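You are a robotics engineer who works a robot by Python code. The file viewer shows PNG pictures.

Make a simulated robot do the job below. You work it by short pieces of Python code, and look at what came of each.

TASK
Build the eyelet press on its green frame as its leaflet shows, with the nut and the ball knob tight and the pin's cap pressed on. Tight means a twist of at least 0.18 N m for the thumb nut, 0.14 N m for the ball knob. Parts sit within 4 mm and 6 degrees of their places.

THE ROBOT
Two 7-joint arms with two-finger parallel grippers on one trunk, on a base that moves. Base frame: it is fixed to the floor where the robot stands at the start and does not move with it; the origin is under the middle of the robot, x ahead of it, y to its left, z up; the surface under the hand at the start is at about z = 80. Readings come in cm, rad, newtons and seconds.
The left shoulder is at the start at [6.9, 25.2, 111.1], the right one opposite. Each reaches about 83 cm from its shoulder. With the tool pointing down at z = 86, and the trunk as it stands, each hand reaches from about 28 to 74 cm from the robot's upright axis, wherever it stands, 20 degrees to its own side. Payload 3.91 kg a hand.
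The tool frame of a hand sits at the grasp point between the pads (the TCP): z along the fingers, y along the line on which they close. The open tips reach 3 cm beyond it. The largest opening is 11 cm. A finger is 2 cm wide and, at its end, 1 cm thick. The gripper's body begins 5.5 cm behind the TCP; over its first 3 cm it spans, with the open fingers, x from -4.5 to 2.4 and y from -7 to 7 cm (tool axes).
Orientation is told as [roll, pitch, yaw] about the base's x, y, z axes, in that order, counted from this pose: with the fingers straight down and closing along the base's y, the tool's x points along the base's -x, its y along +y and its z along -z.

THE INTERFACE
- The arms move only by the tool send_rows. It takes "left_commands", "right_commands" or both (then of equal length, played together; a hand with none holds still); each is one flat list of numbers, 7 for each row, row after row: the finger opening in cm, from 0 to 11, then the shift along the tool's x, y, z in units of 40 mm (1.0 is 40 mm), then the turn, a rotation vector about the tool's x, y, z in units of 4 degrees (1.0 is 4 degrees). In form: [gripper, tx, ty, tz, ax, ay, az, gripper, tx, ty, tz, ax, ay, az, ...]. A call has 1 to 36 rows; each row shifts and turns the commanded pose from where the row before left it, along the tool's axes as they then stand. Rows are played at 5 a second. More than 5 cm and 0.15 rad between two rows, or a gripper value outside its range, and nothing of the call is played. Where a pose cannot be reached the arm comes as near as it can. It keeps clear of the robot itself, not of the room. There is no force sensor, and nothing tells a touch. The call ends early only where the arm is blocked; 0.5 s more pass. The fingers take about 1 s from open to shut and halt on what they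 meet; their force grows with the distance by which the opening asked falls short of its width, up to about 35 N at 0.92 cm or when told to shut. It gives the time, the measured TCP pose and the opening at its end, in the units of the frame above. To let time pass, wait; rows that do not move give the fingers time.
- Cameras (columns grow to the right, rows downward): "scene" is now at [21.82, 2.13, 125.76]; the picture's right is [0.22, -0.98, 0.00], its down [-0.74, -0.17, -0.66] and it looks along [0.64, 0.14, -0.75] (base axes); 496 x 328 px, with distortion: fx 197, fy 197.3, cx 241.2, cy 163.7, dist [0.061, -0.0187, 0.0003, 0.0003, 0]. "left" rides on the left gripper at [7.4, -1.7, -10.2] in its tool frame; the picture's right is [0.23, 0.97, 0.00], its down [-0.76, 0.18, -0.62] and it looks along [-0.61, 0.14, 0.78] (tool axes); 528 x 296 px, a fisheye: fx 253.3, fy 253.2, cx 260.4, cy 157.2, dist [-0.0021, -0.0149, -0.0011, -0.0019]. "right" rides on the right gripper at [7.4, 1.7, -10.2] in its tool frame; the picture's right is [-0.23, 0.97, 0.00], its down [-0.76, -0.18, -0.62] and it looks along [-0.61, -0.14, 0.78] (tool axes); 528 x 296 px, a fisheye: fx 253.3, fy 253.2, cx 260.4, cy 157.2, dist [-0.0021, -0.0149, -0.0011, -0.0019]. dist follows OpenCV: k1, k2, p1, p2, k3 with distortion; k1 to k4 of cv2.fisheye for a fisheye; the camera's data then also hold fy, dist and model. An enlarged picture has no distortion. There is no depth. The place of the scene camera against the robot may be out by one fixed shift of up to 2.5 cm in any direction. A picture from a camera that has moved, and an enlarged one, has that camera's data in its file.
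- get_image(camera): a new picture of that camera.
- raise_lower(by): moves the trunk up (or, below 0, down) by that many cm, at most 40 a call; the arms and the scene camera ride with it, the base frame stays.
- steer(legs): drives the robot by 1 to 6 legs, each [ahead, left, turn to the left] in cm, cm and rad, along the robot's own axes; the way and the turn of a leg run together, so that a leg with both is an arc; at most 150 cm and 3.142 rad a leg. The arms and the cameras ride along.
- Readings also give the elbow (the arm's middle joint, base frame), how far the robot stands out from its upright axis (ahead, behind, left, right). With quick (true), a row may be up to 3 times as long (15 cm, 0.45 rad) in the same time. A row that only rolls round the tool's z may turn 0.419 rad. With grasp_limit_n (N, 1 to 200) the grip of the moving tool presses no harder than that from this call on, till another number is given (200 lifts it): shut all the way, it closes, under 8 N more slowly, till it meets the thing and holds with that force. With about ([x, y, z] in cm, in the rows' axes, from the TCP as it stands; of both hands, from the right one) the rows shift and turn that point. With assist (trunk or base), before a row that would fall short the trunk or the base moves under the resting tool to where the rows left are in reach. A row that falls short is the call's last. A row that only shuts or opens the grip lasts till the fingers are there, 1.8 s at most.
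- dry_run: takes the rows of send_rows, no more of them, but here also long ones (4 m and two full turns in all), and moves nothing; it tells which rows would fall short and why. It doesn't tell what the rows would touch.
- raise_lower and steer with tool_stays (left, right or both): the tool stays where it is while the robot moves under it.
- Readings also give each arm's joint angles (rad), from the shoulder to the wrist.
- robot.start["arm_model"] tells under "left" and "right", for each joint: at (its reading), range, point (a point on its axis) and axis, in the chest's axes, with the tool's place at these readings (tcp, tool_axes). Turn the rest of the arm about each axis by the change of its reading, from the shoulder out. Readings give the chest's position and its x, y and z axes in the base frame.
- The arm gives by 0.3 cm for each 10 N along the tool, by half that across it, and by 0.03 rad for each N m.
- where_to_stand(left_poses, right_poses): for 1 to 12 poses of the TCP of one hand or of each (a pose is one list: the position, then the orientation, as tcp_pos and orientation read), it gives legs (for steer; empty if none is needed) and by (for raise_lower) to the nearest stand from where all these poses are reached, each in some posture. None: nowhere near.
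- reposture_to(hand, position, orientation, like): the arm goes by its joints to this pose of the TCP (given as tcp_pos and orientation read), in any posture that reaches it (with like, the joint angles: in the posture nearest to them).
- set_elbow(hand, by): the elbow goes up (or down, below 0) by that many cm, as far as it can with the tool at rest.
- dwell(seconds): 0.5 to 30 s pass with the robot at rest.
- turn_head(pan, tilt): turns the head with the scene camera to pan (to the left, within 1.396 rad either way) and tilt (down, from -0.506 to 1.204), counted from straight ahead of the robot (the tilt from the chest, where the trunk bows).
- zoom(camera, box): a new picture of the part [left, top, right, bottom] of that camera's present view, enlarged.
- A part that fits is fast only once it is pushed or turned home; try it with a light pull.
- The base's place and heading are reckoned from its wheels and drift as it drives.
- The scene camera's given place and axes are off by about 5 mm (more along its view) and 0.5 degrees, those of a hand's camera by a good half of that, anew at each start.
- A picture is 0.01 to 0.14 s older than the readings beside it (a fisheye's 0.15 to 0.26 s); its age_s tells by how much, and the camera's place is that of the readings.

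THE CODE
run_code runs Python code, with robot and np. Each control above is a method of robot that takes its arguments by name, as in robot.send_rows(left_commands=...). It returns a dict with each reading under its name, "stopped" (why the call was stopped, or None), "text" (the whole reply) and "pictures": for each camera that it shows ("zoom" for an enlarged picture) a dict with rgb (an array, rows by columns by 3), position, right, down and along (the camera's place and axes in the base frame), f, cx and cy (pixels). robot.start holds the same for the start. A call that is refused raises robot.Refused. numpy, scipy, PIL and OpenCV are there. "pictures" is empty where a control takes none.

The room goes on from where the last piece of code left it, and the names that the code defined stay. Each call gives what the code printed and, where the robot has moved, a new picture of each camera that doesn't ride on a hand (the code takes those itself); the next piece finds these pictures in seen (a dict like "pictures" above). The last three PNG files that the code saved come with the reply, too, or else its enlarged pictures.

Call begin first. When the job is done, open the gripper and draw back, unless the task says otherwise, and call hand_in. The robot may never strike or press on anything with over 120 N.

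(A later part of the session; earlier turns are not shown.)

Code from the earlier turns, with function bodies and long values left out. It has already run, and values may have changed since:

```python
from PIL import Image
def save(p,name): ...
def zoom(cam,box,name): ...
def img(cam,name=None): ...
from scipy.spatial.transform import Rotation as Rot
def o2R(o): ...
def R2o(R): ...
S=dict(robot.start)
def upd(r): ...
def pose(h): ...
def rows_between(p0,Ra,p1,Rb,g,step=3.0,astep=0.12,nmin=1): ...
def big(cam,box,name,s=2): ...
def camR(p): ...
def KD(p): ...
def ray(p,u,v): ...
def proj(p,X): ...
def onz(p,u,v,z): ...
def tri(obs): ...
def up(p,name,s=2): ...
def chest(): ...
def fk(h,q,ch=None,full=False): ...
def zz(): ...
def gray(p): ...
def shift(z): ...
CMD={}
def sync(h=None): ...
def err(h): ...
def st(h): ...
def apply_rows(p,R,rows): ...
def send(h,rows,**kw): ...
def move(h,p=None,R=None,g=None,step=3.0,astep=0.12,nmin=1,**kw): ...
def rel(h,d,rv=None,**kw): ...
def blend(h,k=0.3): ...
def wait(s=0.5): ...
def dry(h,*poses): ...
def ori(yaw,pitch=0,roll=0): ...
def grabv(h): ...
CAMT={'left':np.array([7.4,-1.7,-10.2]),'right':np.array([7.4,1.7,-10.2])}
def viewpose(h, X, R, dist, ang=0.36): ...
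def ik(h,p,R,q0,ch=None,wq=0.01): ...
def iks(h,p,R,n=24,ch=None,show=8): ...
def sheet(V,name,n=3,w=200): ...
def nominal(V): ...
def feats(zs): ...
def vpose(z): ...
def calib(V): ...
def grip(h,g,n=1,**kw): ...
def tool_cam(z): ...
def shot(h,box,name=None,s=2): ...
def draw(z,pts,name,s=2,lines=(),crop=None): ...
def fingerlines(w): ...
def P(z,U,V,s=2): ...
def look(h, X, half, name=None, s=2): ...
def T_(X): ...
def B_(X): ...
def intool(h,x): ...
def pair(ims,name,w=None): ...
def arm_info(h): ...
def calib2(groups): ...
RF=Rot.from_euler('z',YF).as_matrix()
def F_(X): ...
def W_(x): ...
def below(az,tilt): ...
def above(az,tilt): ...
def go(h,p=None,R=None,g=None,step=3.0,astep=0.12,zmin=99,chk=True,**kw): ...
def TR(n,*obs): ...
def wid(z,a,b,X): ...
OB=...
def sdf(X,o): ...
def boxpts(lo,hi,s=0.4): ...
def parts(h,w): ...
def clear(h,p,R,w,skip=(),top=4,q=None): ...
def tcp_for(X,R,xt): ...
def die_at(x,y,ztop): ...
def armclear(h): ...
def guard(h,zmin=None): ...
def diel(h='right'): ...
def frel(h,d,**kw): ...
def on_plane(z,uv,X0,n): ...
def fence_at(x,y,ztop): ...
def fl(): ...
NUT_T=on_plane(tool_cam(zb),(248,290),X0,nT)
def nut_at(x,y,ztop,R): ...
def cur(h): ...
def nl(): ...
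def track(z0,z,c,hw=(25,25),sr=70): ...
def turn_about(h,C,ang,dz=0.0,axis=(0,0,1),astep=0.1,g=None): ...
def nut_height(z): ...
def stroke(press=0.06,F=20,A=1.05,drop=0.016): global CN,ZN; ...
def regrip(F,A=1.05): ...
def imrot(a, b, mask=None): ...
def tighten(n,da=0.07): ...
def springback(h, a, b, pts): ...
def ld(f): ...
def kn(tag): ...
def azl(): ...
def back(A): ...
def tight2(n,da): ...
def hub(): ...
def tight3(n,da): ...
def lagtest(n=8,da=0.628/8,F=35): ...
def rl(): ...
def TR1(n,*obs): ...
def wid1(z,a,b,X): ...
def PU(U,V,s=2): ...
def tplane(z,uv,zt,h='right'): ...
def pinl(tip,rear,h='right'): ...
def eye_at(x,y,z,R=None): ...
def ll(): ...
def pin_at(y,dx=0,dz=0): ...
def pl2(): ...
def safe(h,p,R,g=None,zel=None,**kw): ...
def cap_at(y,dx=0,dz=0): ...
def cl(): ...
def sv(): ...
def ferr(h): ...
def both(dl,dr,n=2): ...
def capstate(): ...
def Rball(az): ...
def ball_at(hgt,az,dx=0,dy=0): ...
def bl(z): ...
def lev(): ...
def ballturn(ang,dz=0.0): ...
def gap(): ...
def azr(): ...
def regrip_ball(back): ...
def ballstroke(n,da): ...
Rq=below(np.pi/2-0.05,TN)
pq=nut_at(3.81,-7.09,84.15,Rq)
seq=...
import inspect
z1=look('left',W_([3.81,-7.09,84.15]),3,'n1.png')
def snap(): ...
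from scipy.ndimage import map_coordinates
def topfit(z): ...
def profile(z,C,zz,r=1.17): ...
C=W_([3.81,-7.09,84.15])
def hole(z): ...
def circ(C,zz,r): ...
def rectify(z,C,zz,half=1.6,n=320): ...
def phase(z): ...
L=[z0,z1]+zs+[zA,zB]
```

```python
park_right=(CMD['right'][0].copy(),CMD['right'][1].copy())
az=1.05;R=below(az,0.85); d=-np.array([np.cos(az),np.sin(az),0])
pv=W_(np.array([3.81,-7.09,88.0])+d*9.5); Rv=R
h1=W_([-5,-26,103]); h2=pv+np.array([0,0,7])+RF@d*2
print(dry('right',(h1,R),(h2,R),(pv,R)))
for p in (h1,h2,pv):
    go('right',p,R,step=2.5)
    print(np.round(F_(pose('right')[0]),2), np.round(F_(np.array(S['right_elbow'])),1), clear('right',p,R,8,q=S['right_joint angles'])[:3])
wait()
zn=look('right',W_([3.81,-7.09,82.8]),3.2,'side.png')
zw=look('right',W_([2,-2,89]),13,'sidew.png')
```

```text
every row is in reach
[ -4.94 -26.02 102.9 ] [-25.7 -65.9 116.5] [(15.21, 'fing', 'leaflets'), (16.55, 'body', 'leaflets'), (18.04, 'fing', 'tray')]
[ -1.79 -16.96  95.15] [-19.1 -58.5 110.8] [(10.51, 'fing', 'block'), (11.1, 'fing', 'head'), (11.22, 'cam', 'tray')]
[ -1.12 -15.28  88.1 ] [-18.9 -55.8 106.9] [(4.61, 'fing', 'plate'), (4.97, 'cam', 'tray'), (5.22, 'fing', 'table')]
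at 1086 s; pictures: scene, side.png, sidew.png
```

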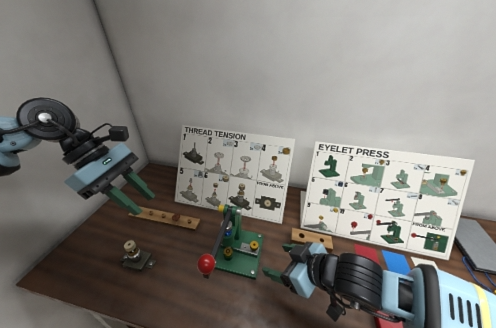

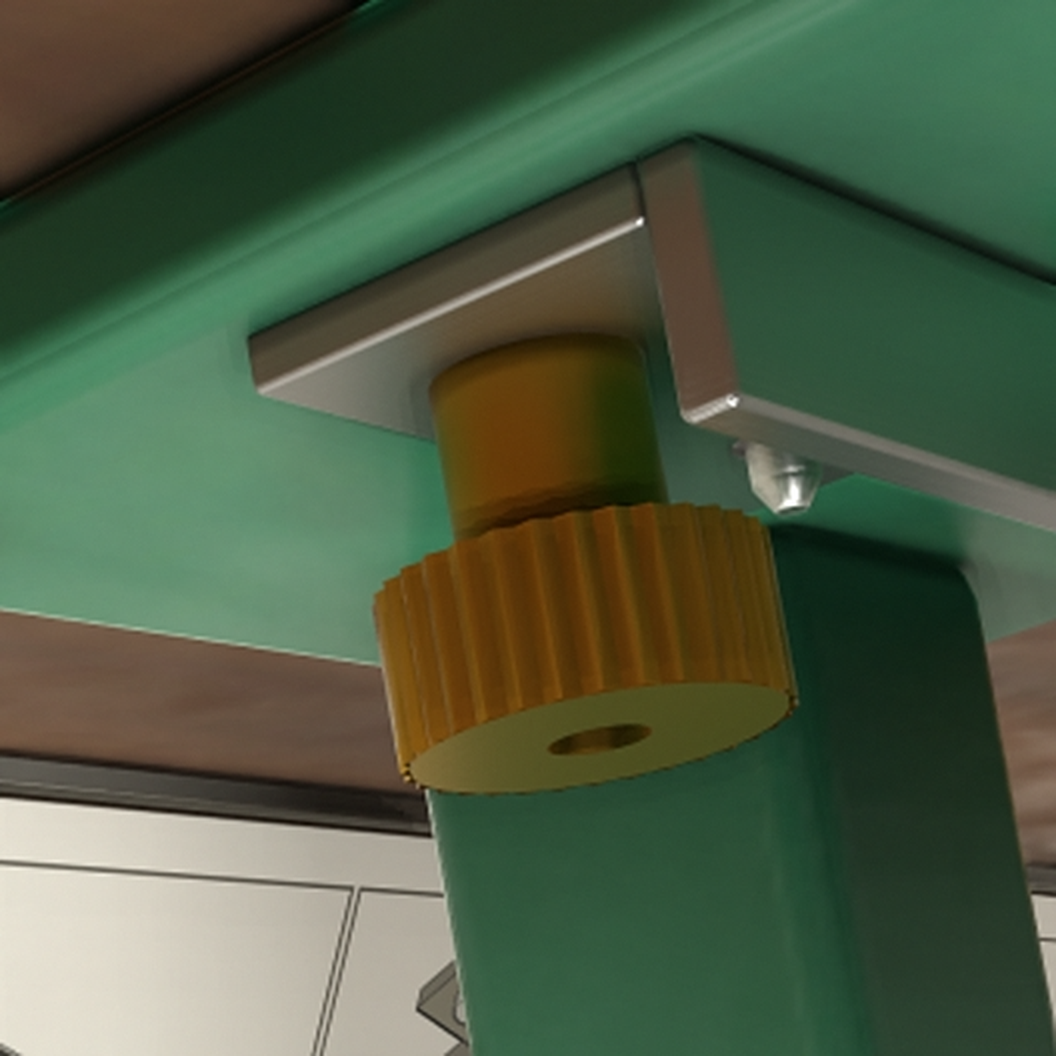

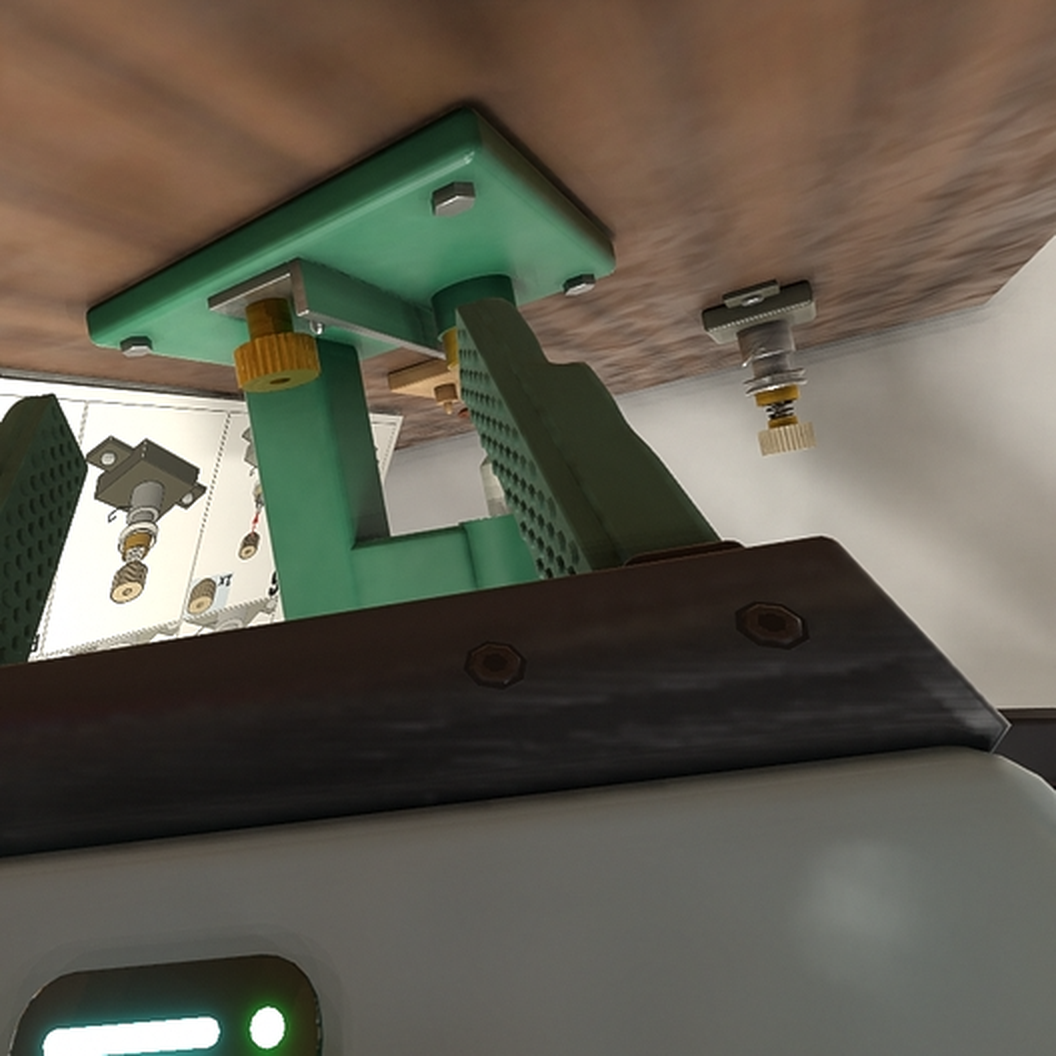

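```python
from scipy.optimize import least_squares
def rayz(z,u):
    u=(np.array(u,float)+0.5)/2-0.5
    d=np.array(z['along'])+np.array(z['right'])*(u[0]-z['cx'])/z['f']+np.array(z['down'])*(u[1]-z['cy'])/z['f']
    return np.array(z['position'],float),d/np.linalg.norm(d)
def tri2(a,b):
    (p,d),(q,e)=a,b; t=np.linalg.lstsq(np.c_[d,-e],q-p,rcond=None)[0]; A,B=p+d*t[0],q+e*t[1]; return (A+B)/2,np.linalg.norm(A-B)
pts={}
for n,ua,ub in (('outer',(371,72),(260,390)),('junction',(843,139),(642,221)),('hole',(501,539),(600,739))):
    X,m=tri2(rayz(z1,ua),rayz(zn,ub)); pts[n]=X; print(n,np.round(F_(X),3),round(m,3))
EA=[(420,260),(450,218),(520,198),(585,218),(620,265)]; EB=[(431,385),(470,355),(540,336),(600,334),(640,345)]
def res(x):
    out=[]
    for z,E in ((z1,EA),(zn,EB)):
        t=np.linspace(0,2*np.pi,720); P=np.c_[x[0]+x[3]*np.cos(t),x[1]+x[3]*np.sin(t),np.full_like(t,x[2])]
        u=(proj(z,P)+0.5)*2-0.5
        for e in E: out.append(np.linalg.norm(u-np.array(e),axis=1).min())
    return np.r_[out,(x[:2]-pts['hole'][:2])*60]
s=least_squares(res,np.r_[pts['hole'][:2],pts['outer'][2],0.65],diff_step=None,x_scale=0.1,method='trf')
print('collar rim',np.round(F_(s.x[:3]),3),'r',round(s.x[3],3),np.round(s.fun,1))
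```

```text
outer [ 4.847 -8.602 81.795] 0.02
junction [ 1.952 -8.507 81.804] 0.023
hole [ 3.806 -7.153 84.187] 0.008
collar rim [ 3.802 -7.149 81.816] r 0.675 [ 1.2  0.4  0.1  0.3  0.8  1.4  0.9  0.3  1.6  1.2 -0.3  0.2]
at 1086 s; pictures: none, as the robot has not moved
```

```python
for p in (h2,h1): go('right',p,Rv,step=2.5)
go('right',*park_right)
print('right',np.round(F_(pose('right')[0]),2))
Cn=pq+Rq@NUT_T; print('nut pt',np.round(F_(Cn),2),NUT_T)
def npose(a,dz=0):
    Q=Rot.from_rotvec([0,0,a]).as_matrix(); return Cn+Q@(pq-Cn)+np.array([0,0,dz]),Q@Rq
q=np.array(S['left_joint angles'])
for p,R in seq[1:]: q,e=ik('left',p,R,q)
for a in np.arange(-0.8,0.81,0.2):
    p,R=npose(a); qq,e=ik('left',p,R,q); print(round(a,1),round(e,3),np.round(qq,2),clear('left',p,R,3.4,skip=('nut','stud'),q=qq)[:4])
```

```text
right [ -7.84 -37.9  106.02]
nut pt [ 3.81 -7.09 84.15] [-0.12031489 -0.03969256  2.27053266]
-0.8 0.0 [ 1.85  0.18 -2.01  1.48 -1.78  1.23 -1.03] [(-0.14, 'body', 'head'), (0.17, 'body', 'arm'), (0.36, 'body', 'ram'), (0.39, 'fing', 'fence')]
-0.6 0.0 [ 1.83  0.16 -1.99  1.43 -1.75  1.28 -0.87] [(0.39, 'fing', 'fence'), (0.99, 'body', 'head'), (1.43, 'body', 'arm'), (1.49, 'body', 'ram')]
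-0.4 0.0 [ 1.82  0.14 -1.97  1.38 -1.72  1.32 -0.71] [(0.39, 'fing', 'fence'), (1.75, 'motor', 'pinassy'), (1.84, 'fing', 'plate'), (2.23, 'motor', 'clevis')]
-0.2 0.0 [ 1.81  0.12 -1.95  1.33 -1.69  1.35 -0.56] [(0.39, 'fing', 'fence'), (1.84, 'fing', 'plate'), (1.98, 'motor', 'pinassy'), (2.4, 'motor', 'clevis')]
-0.0 0.0 [ 1.79  0.11 -1.94  1.28 -1.65  1.38 -0.41] [(0.39, 'fing', 'fence'), (1.84, 'fing', 'plate'), (2.3, 'motor', 'pinassy'), (2.69, 'motor', 'arm')]
0.2 0.0 [ 1.78  0.1  -1.92  1.23 -1.61  1.41 -0.26] [(0.39, 'fing', 'fence'), (1.84, 'fing', 'plate'), (2.22, 'motor', 'pinassy'), (2.53, 'motor', 'column')]
0.4 0.0 [ 1.77  0.09 -1.91  1.19 -1.58  1.42 -0.1 ] [(0.42, 'fing', 'fence'), (1.84, 'fing', 'plate'), (1.9, 'motor', 'pinassy'), (2.33, 'motor', 'arm')]
0.6 0.0 [ 1.76  0.09 -1.89  1.15 -1.54  1.43  0.05] [(0.53, 'fing', 'fence'), (1.41, 'body', 'column'), (1.72, 'motor', 'pinassy'), (1.84, 'fing', 'plate')]
0.8 0.0 [ 1.75  0.1  -1.88  1.12 -1.51  1.44  0.21] [(0.43, 'body', 'column'), (0.58, 'cam', 'leaflets'), (0.63, 'fing', 'fence'), (1.66, 'motor', 'pinassy')]
at 1094 s; pictures: scene
```

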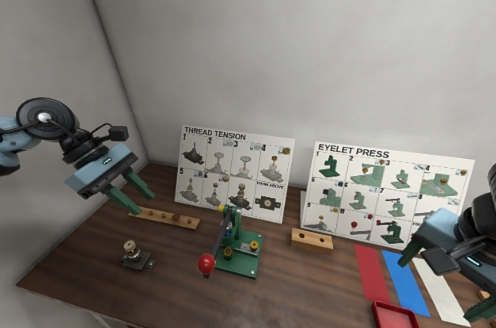

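```python
for p,R in seq[1:3]: go('left',p,R,g=3.4)
for p,R in seq[3:]: safe('left',p,R,g=3.4,step=2.0)
def Cc(): return CMD['left'][0]+CMD['left'][1]@NUT_T
turn_about('left',Cc(),0.4); wait()
free=[]
for i in range(8):
    turn_about('left',Cc(),-0.05); wait(); free.append(err('left')[1][2])
print('free lag',np.round(free,4),np.mean(free))
turn_about('left',Cc(),0.4); wait(); blend('left',0.25)
print(np.round(F_(Cc()),2), np.round(err('left')[0],2), np.round(err('left')[1],4), clear('left',*CMD['left'],3.4,q=S['left_joint angles'])[:3])
```

```text
free lag [-0.0011  0.0052  0.0012  0.0012  0.0064  0.0052  0.0012 -0.0016] 0.002179926283488622
[ 3.8  -7.07 86.66] [-0.1   0.04  0.04] [-0.0009  0.0011  0.0027] [(1.34, 'motor', 'pinassy'), (1.64, 'fing', 'nut'), (2.29, 'motor', 'clevis')]
at 1114 s; pictures: scene
```

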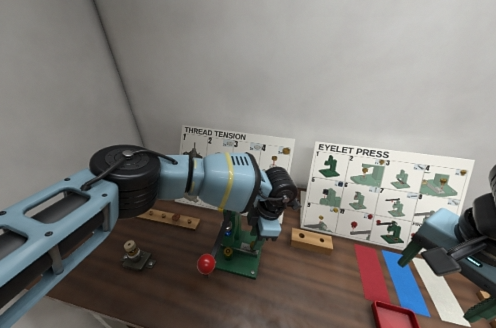

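```python
def teeth(z):
    # far rim of the top face: dark tips against the background, centred on the hole
    im=z['rgb'].astype(float); a0=np.arctan2(*(z['position']-C)[[1,0]])+np.pi
    th=a0+np.linspace(-0.7,0.7,281); v=0
    for r in (1.2,1.22,1.24,1.26):
        P=np.c_[C[0]+r*np.cos(th),C[1]+r*np.sin(th),np.full_like(th,84.15)]
        u=proj(z,P); v=v+map_coordinates(im[...,1],[u[:,1],u[:,0]],order=1)
    v=np.log(v); v=v-np.polyval(np.polyfit(th-a0,v,4),th-a0); w=np.hanning(len(v))
    return {N:np.sum(-w*v*np.exp(-1j*N*th)) for N in (24,26,28,30,32,34,36)}
for z in L[::3]: print({N:round(float(abs(x)),1) for N,x in teeth(z).items()})
def stroke(a0=0.4,n=16,da=0.05):
    p,R=npose(a0); move('left',p,R,g=3.4,step=1.0); wait()
    grip('left',0,2,grasp_limit_n=200); wait()
    rec=[(0,err('left')[1][2],S['left_grip_width'],snap())]
    for i in range(n):
        turn_about('left',Cc(),-da); wait()
        rec.append((-(i+1)*da,err('left')[1][2],S['left_grip_width'],snap()))
        if abs(err('left')[1][2])>0.03 or np.linalg.norm(err('left')[0])>0.3: print('stop early',err('left')); break
    grip('left',3.4,2); wait(); rec.append((rec[-1][0],err('left')[1][2],S['left_grip_width'],snap()))
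    return rec
rec=stroke()
T_=[teeth(r[3]) for r in rec]
for N in (28,30,32):
    ph=np.unwrap([-np.angle(t[N]) for t in T_])/N; print(N,np.round(ph-ph[0],3),np.round(np.mean([abs(t[N]) for t in T_]),1))
print('lag',np.round([r[1] for r in rec],4)); print('w',[r[2] for r in rec])
tiles=[rectify(r[3],C,84.15,1.5,260) for r in rec]
while len(tiles)%6: tiles.append(tiles[0]*0)
Image.fromarray(np.vstack([np.hstack(tiles[i:i+6]) for i in range(0,len(tiles),6)])).save('rect.png')
```

```text
{24: 1.2, 26: 5.4, 28: 12.2, 30: 18.8, 32: 21.7, 34: 19.5, 36: 13.4}
{24: 1.6, 26: 6.2, 28: 12.7, 30: 18.0, 32: 19.3, 34: 15.7, 36: 9.4}
{24: 0.7, 26: 5.3, 28: 12.2, 30: 18.7, 32: 21.3, 34: 18.4, 36: 11.7}
{24: 0.7, 26: 5.4, 28: 12.5, 30: 18.8, 32: 21.2, 34: 18.3, 36: 12.0}
28 [ 0.    -0.084 -0.029  0.001 -0.083 -0.007 -0.022 -0.016 -0.014 -0.026
 -0.024 -0.007 -0.001  0.041  0.039  0.145  0.14   0.146] 6.5
30 [ 0.    -0.055 -0.027 -0.036 -0.06  -0.024 -0.034 -0.034 -0.035 -0.047
 -0.046 -0.036 -0.034 -0.014 -0.024 -0.103 -0.115 -0.108] 9.7
32 [ 0.    -0.05  -0.032 -0.054 -0.035 -0.065 -0.05  -0.053 -0.058 -0.07
 -0.07  -0.067 -0.068 -0.059 -0.076 -0.131 -0.149 -0.142] 11.4
lag [ 0.0042  0.0128  0.0133  0.0033  0.0097  0.0033  0.0022  0.0029  0.0065
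  0.0059 -0.0024  0.0048  0.0068  0.0078  0.0086  0.0083  0.0053 -0.0005]
w [2.36, 2.36, 2.4, 2.44, 2.45, 2.44, 2.44, 2.44, 2.45, 2.44, 2.41, 2.39, 2.36, 2.36, 2.37, 2.37, 2.4, 3.38]
at 1134 s; pictures: scene, rect.png
```

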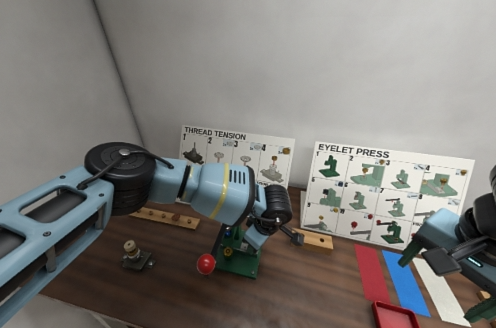

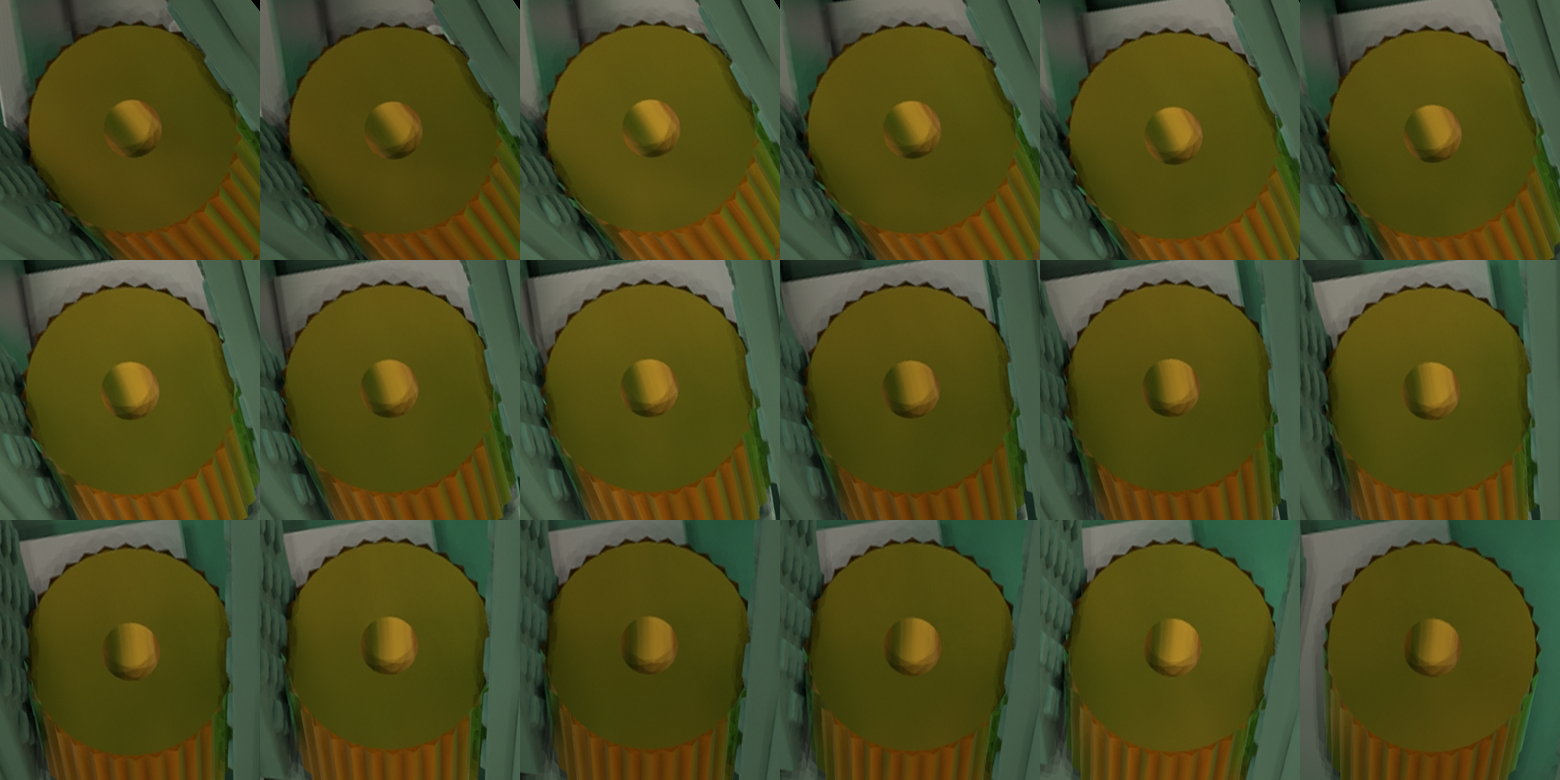

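```python
def tph(z):
    return -np.angle(teeth(z)[32])/32
def wrap(x,lo=-0.165): return (x-lo)%(2*np.pi/32)+lo
aflat=0.23; log=[]
for k in range(6):
    if aflat<-0.12: aflat+=np.pi/6
    p,R=npose(aflat); move('left',p,R,g=3.4,step=1.0,astep=0.1); wait()
    za=snap(); l0=err('left')[1][2]
    w0=grip('left',0,2); 
    turn_about('left',Cc(),-0.15,astep=0.075); l1=err('left')[1][2]; wait(1.0); l2=err('left')[1][2]; w1=S['left_grip_width']
    grip('left',3.4,2); l3=err('left')[1][2]
    move('left',p,R,step=1.0,astep=0.1); wait(); zb=snap()
    d=wrap(tph(zb)-tph(za)); aflat+=d
    print(k,'w',w0,w1,'lag',np.round([l0,l1,l2,l3],4),'gain',round(d,3),'next flat',round(aflat,2))
```

```text
0 w 2.4 2.47 lag [-0.0002  0.0063  0.0021  0.0021] gain 0.025 next flat 0.25
1 w 2.38 2.44 lag [-0.0048  0.0167  0.0062 -0.0039] gain -0.164 next flat 0.09
2 w 2.44 2.46 lag [0.002  0.0035 0.0016 0.002 ] gain -0.164 next flat -0.07
3 w 2.44 2.38 lag [0.003  0.0012 0.0012 0.0012] gain -0.138 next flat -0.21
4 w 2.38 2.41 lag [-0.0016  0.0154  0.0076 -0.0025] gain -0.1 next flat 0.21
5 w 2.36 2.43 lag [ 0.0025  0.0093 -0.0005 -0.0005] gain -0.003 next flat 0.21
at 1170 s; pictures: scene, 2454_zoom.png, 2457_zoom.png, 2464_zoom.png
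```

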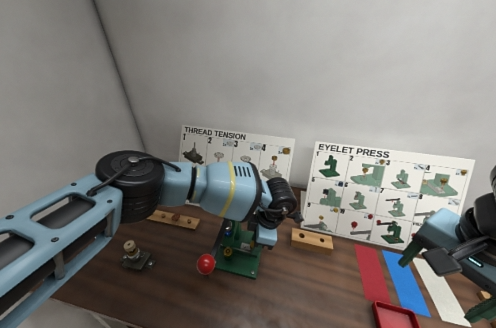

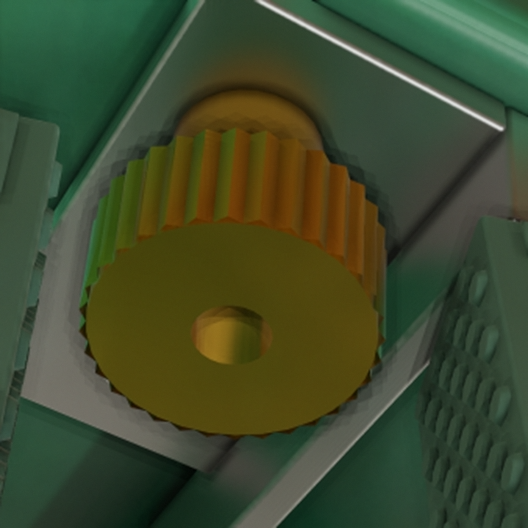

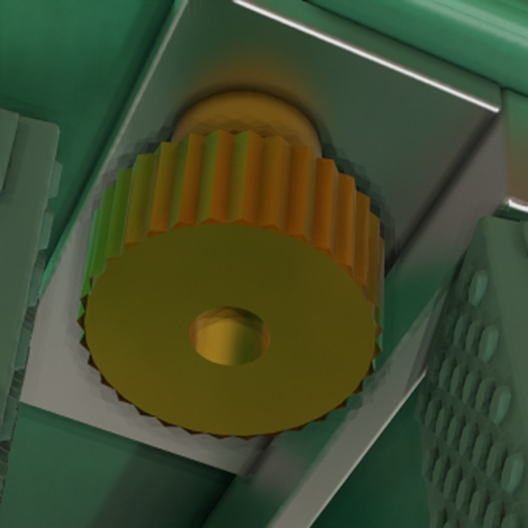

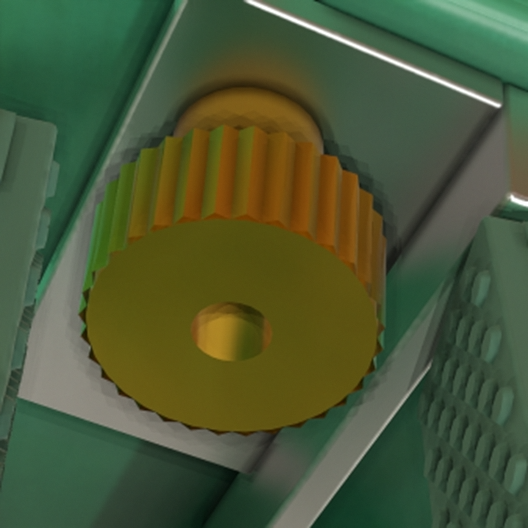

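```python
for k in range(2):
    p,R=npose(0.21); move('left',p,R,g=3.4,step=1.0,astep=0.1); wait()
    l0=err('left')[1][2]; w0=grip('left',0,2); ls=[]; ws=[]
    for i in range(2):
        turn_about('left',Cc(),-0.035); ls.append(err('left')[1][2]); ws.append(S['left_grip_width'])
    grip('left',3.4,2); wait(); l3=err('left')[1][2]
    print('w',w0,ws,'lag free',round(l0,4),'twisting',np.round(ls,4),'released',round(l3,4))
```

```text
w 2.37 [2.38, 2.37] lag free 0.0015 twisting [0.0169 0.0091] released -0.0029
w 2.37 [2.38, 2.38] lag free -0.0071 twisting [0.0155 0.0185] released -0.0039
at 1178 s; pictures: scene
```

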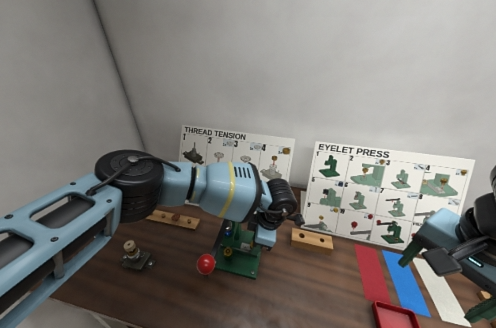

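```python
p,R=npose(0.0); move('left',p,R,g=3.4,step=1.0,astep=0.1)
move('left',*seq[4],step=1.0)
for p,R in seq[::-1][1:]:
    go('left',p,R,g=3.4,step=2.5)
    print(np.round(F_(pose('left')[0]),2), np.round(F_(np.array(S['left_elbow'])),1), clear('left',p,R,3.4,q=S['left_joint angles'])[:2])
grip('left',9,2); wait(2.0)
st('left'); st('right')
look('scene',W_([-2,0,91]),15,'f1.png')
look('scene',W_([20,-42,93]),24,'f2.png')
look('left',W_([-2,0,94]),15,'f3.png')
```

```text
[  3.68 -10.14  94.11] [ -9.8  12.6 120.3] [(4.67, 'motor', 'pinassy'), (5.49, 'motor', 'clevis')]
[  3.6  -10.67 108.35] [-10.2  12.9 127.9] [(7.71, 'body', 'leaflets'), (8.81, 'fing', 'leaflets')]
[5.0000e-02 3.9600e+00 1.1006e+02] [-15.6  30.5 126.8] [(8.1, 'fing', 'clevis'), (8.4, 'fing', 'pinassy')]
[ -5.95  17.92 107.86] [-32.8  44.3 121. ] [(3.05, 'elbow', 'wall'), (4.45, 'forearm', 'wall')]
L pos [ 46.97  40.47 107.86] err [ 0.04 -0.04 -0.1 ] [-0.003 -0.003 -0.002] grip 9.05 q [ 1.88  1.34 -1.47  1.96 -1.04  1.3  -1.  ] elb [ 16.  61. 121.] t 1190.3
R pos [ 56.34 -14.63 106.02] err [0.11 0.05 0.02] [-0.001  0.001  0.002] grip 7.99 q [ 1.87  1.   -1.4   2.21 -1.58  1.74 -1.14] elb [ 48. -43. 121.] t 1190.3
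at 1190 s; pictures: scene, f1.png, f2.png, f3.png
```

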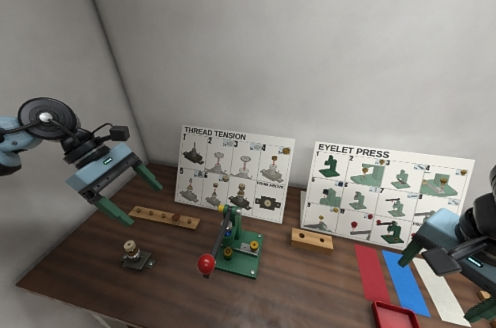

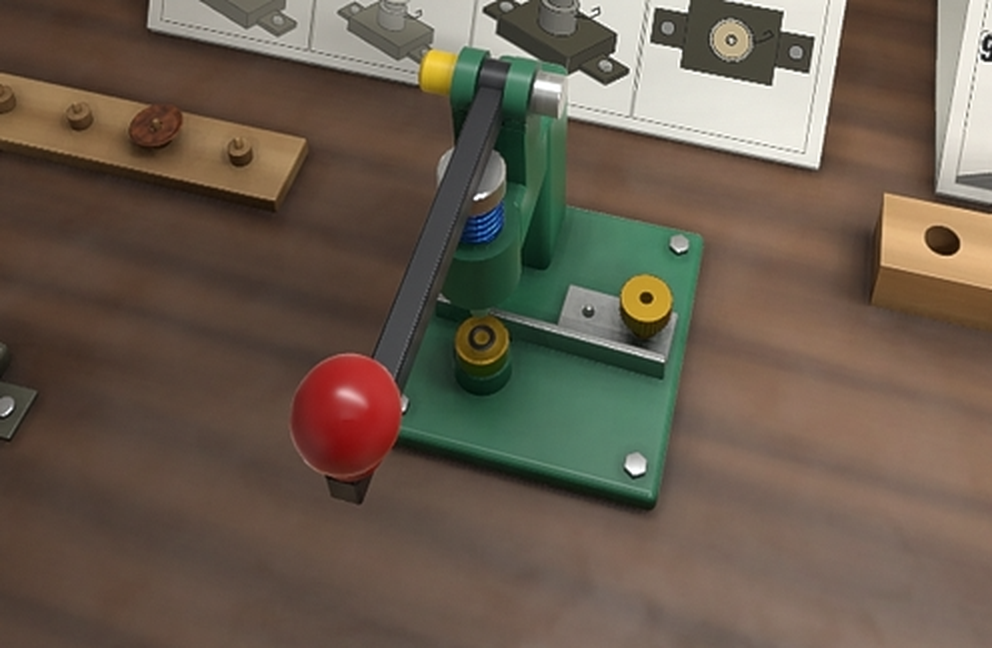

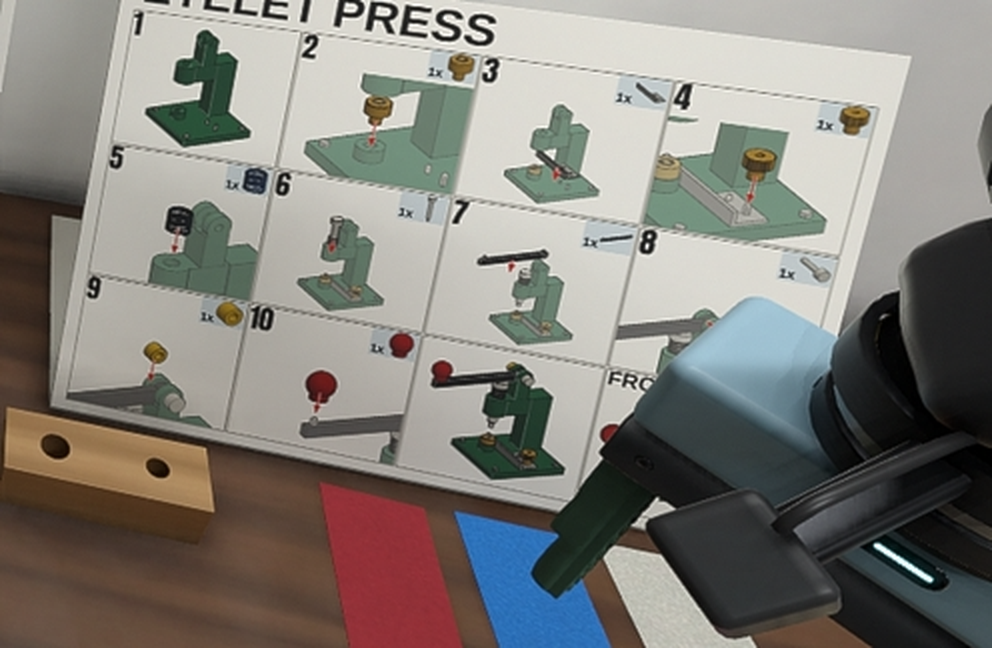

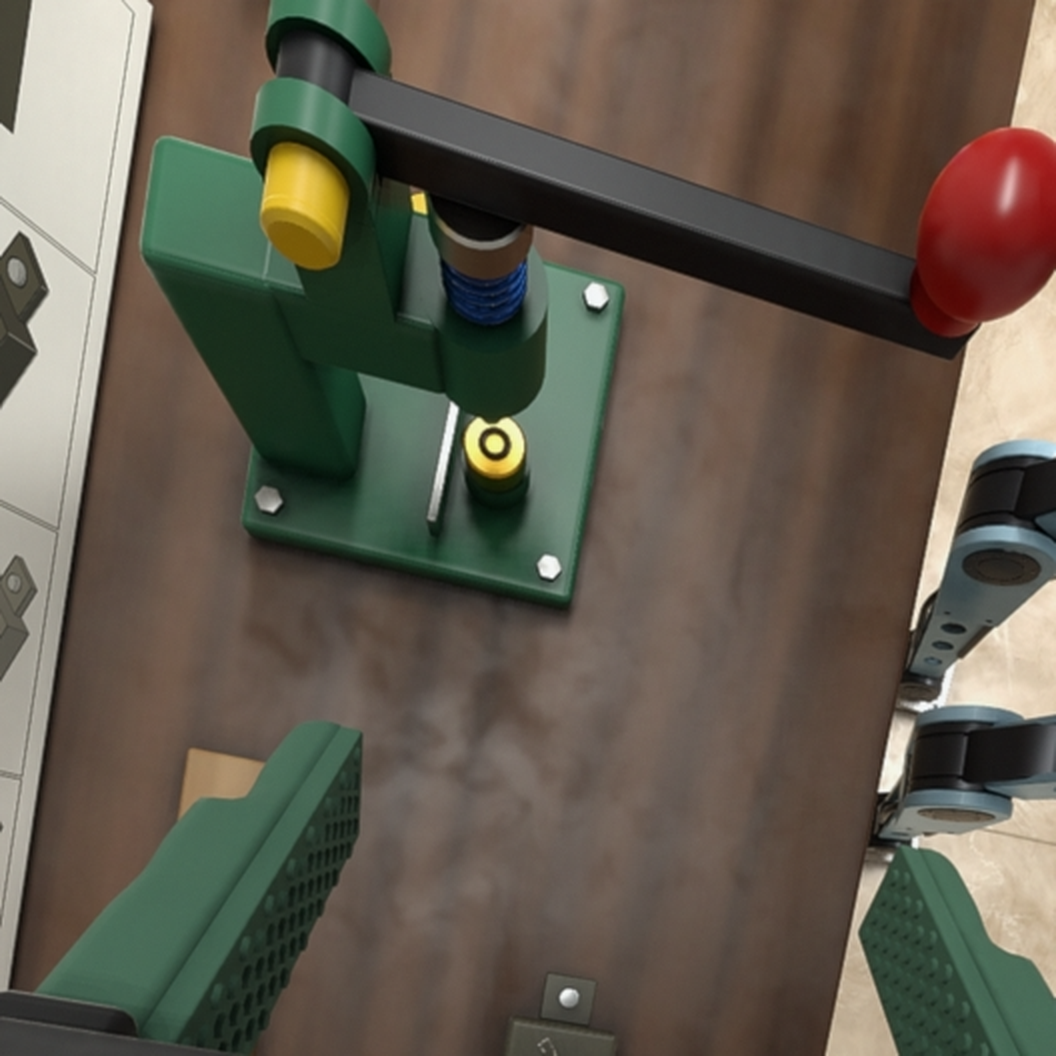

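Request:
hand_in()

```text
Handed in.
```

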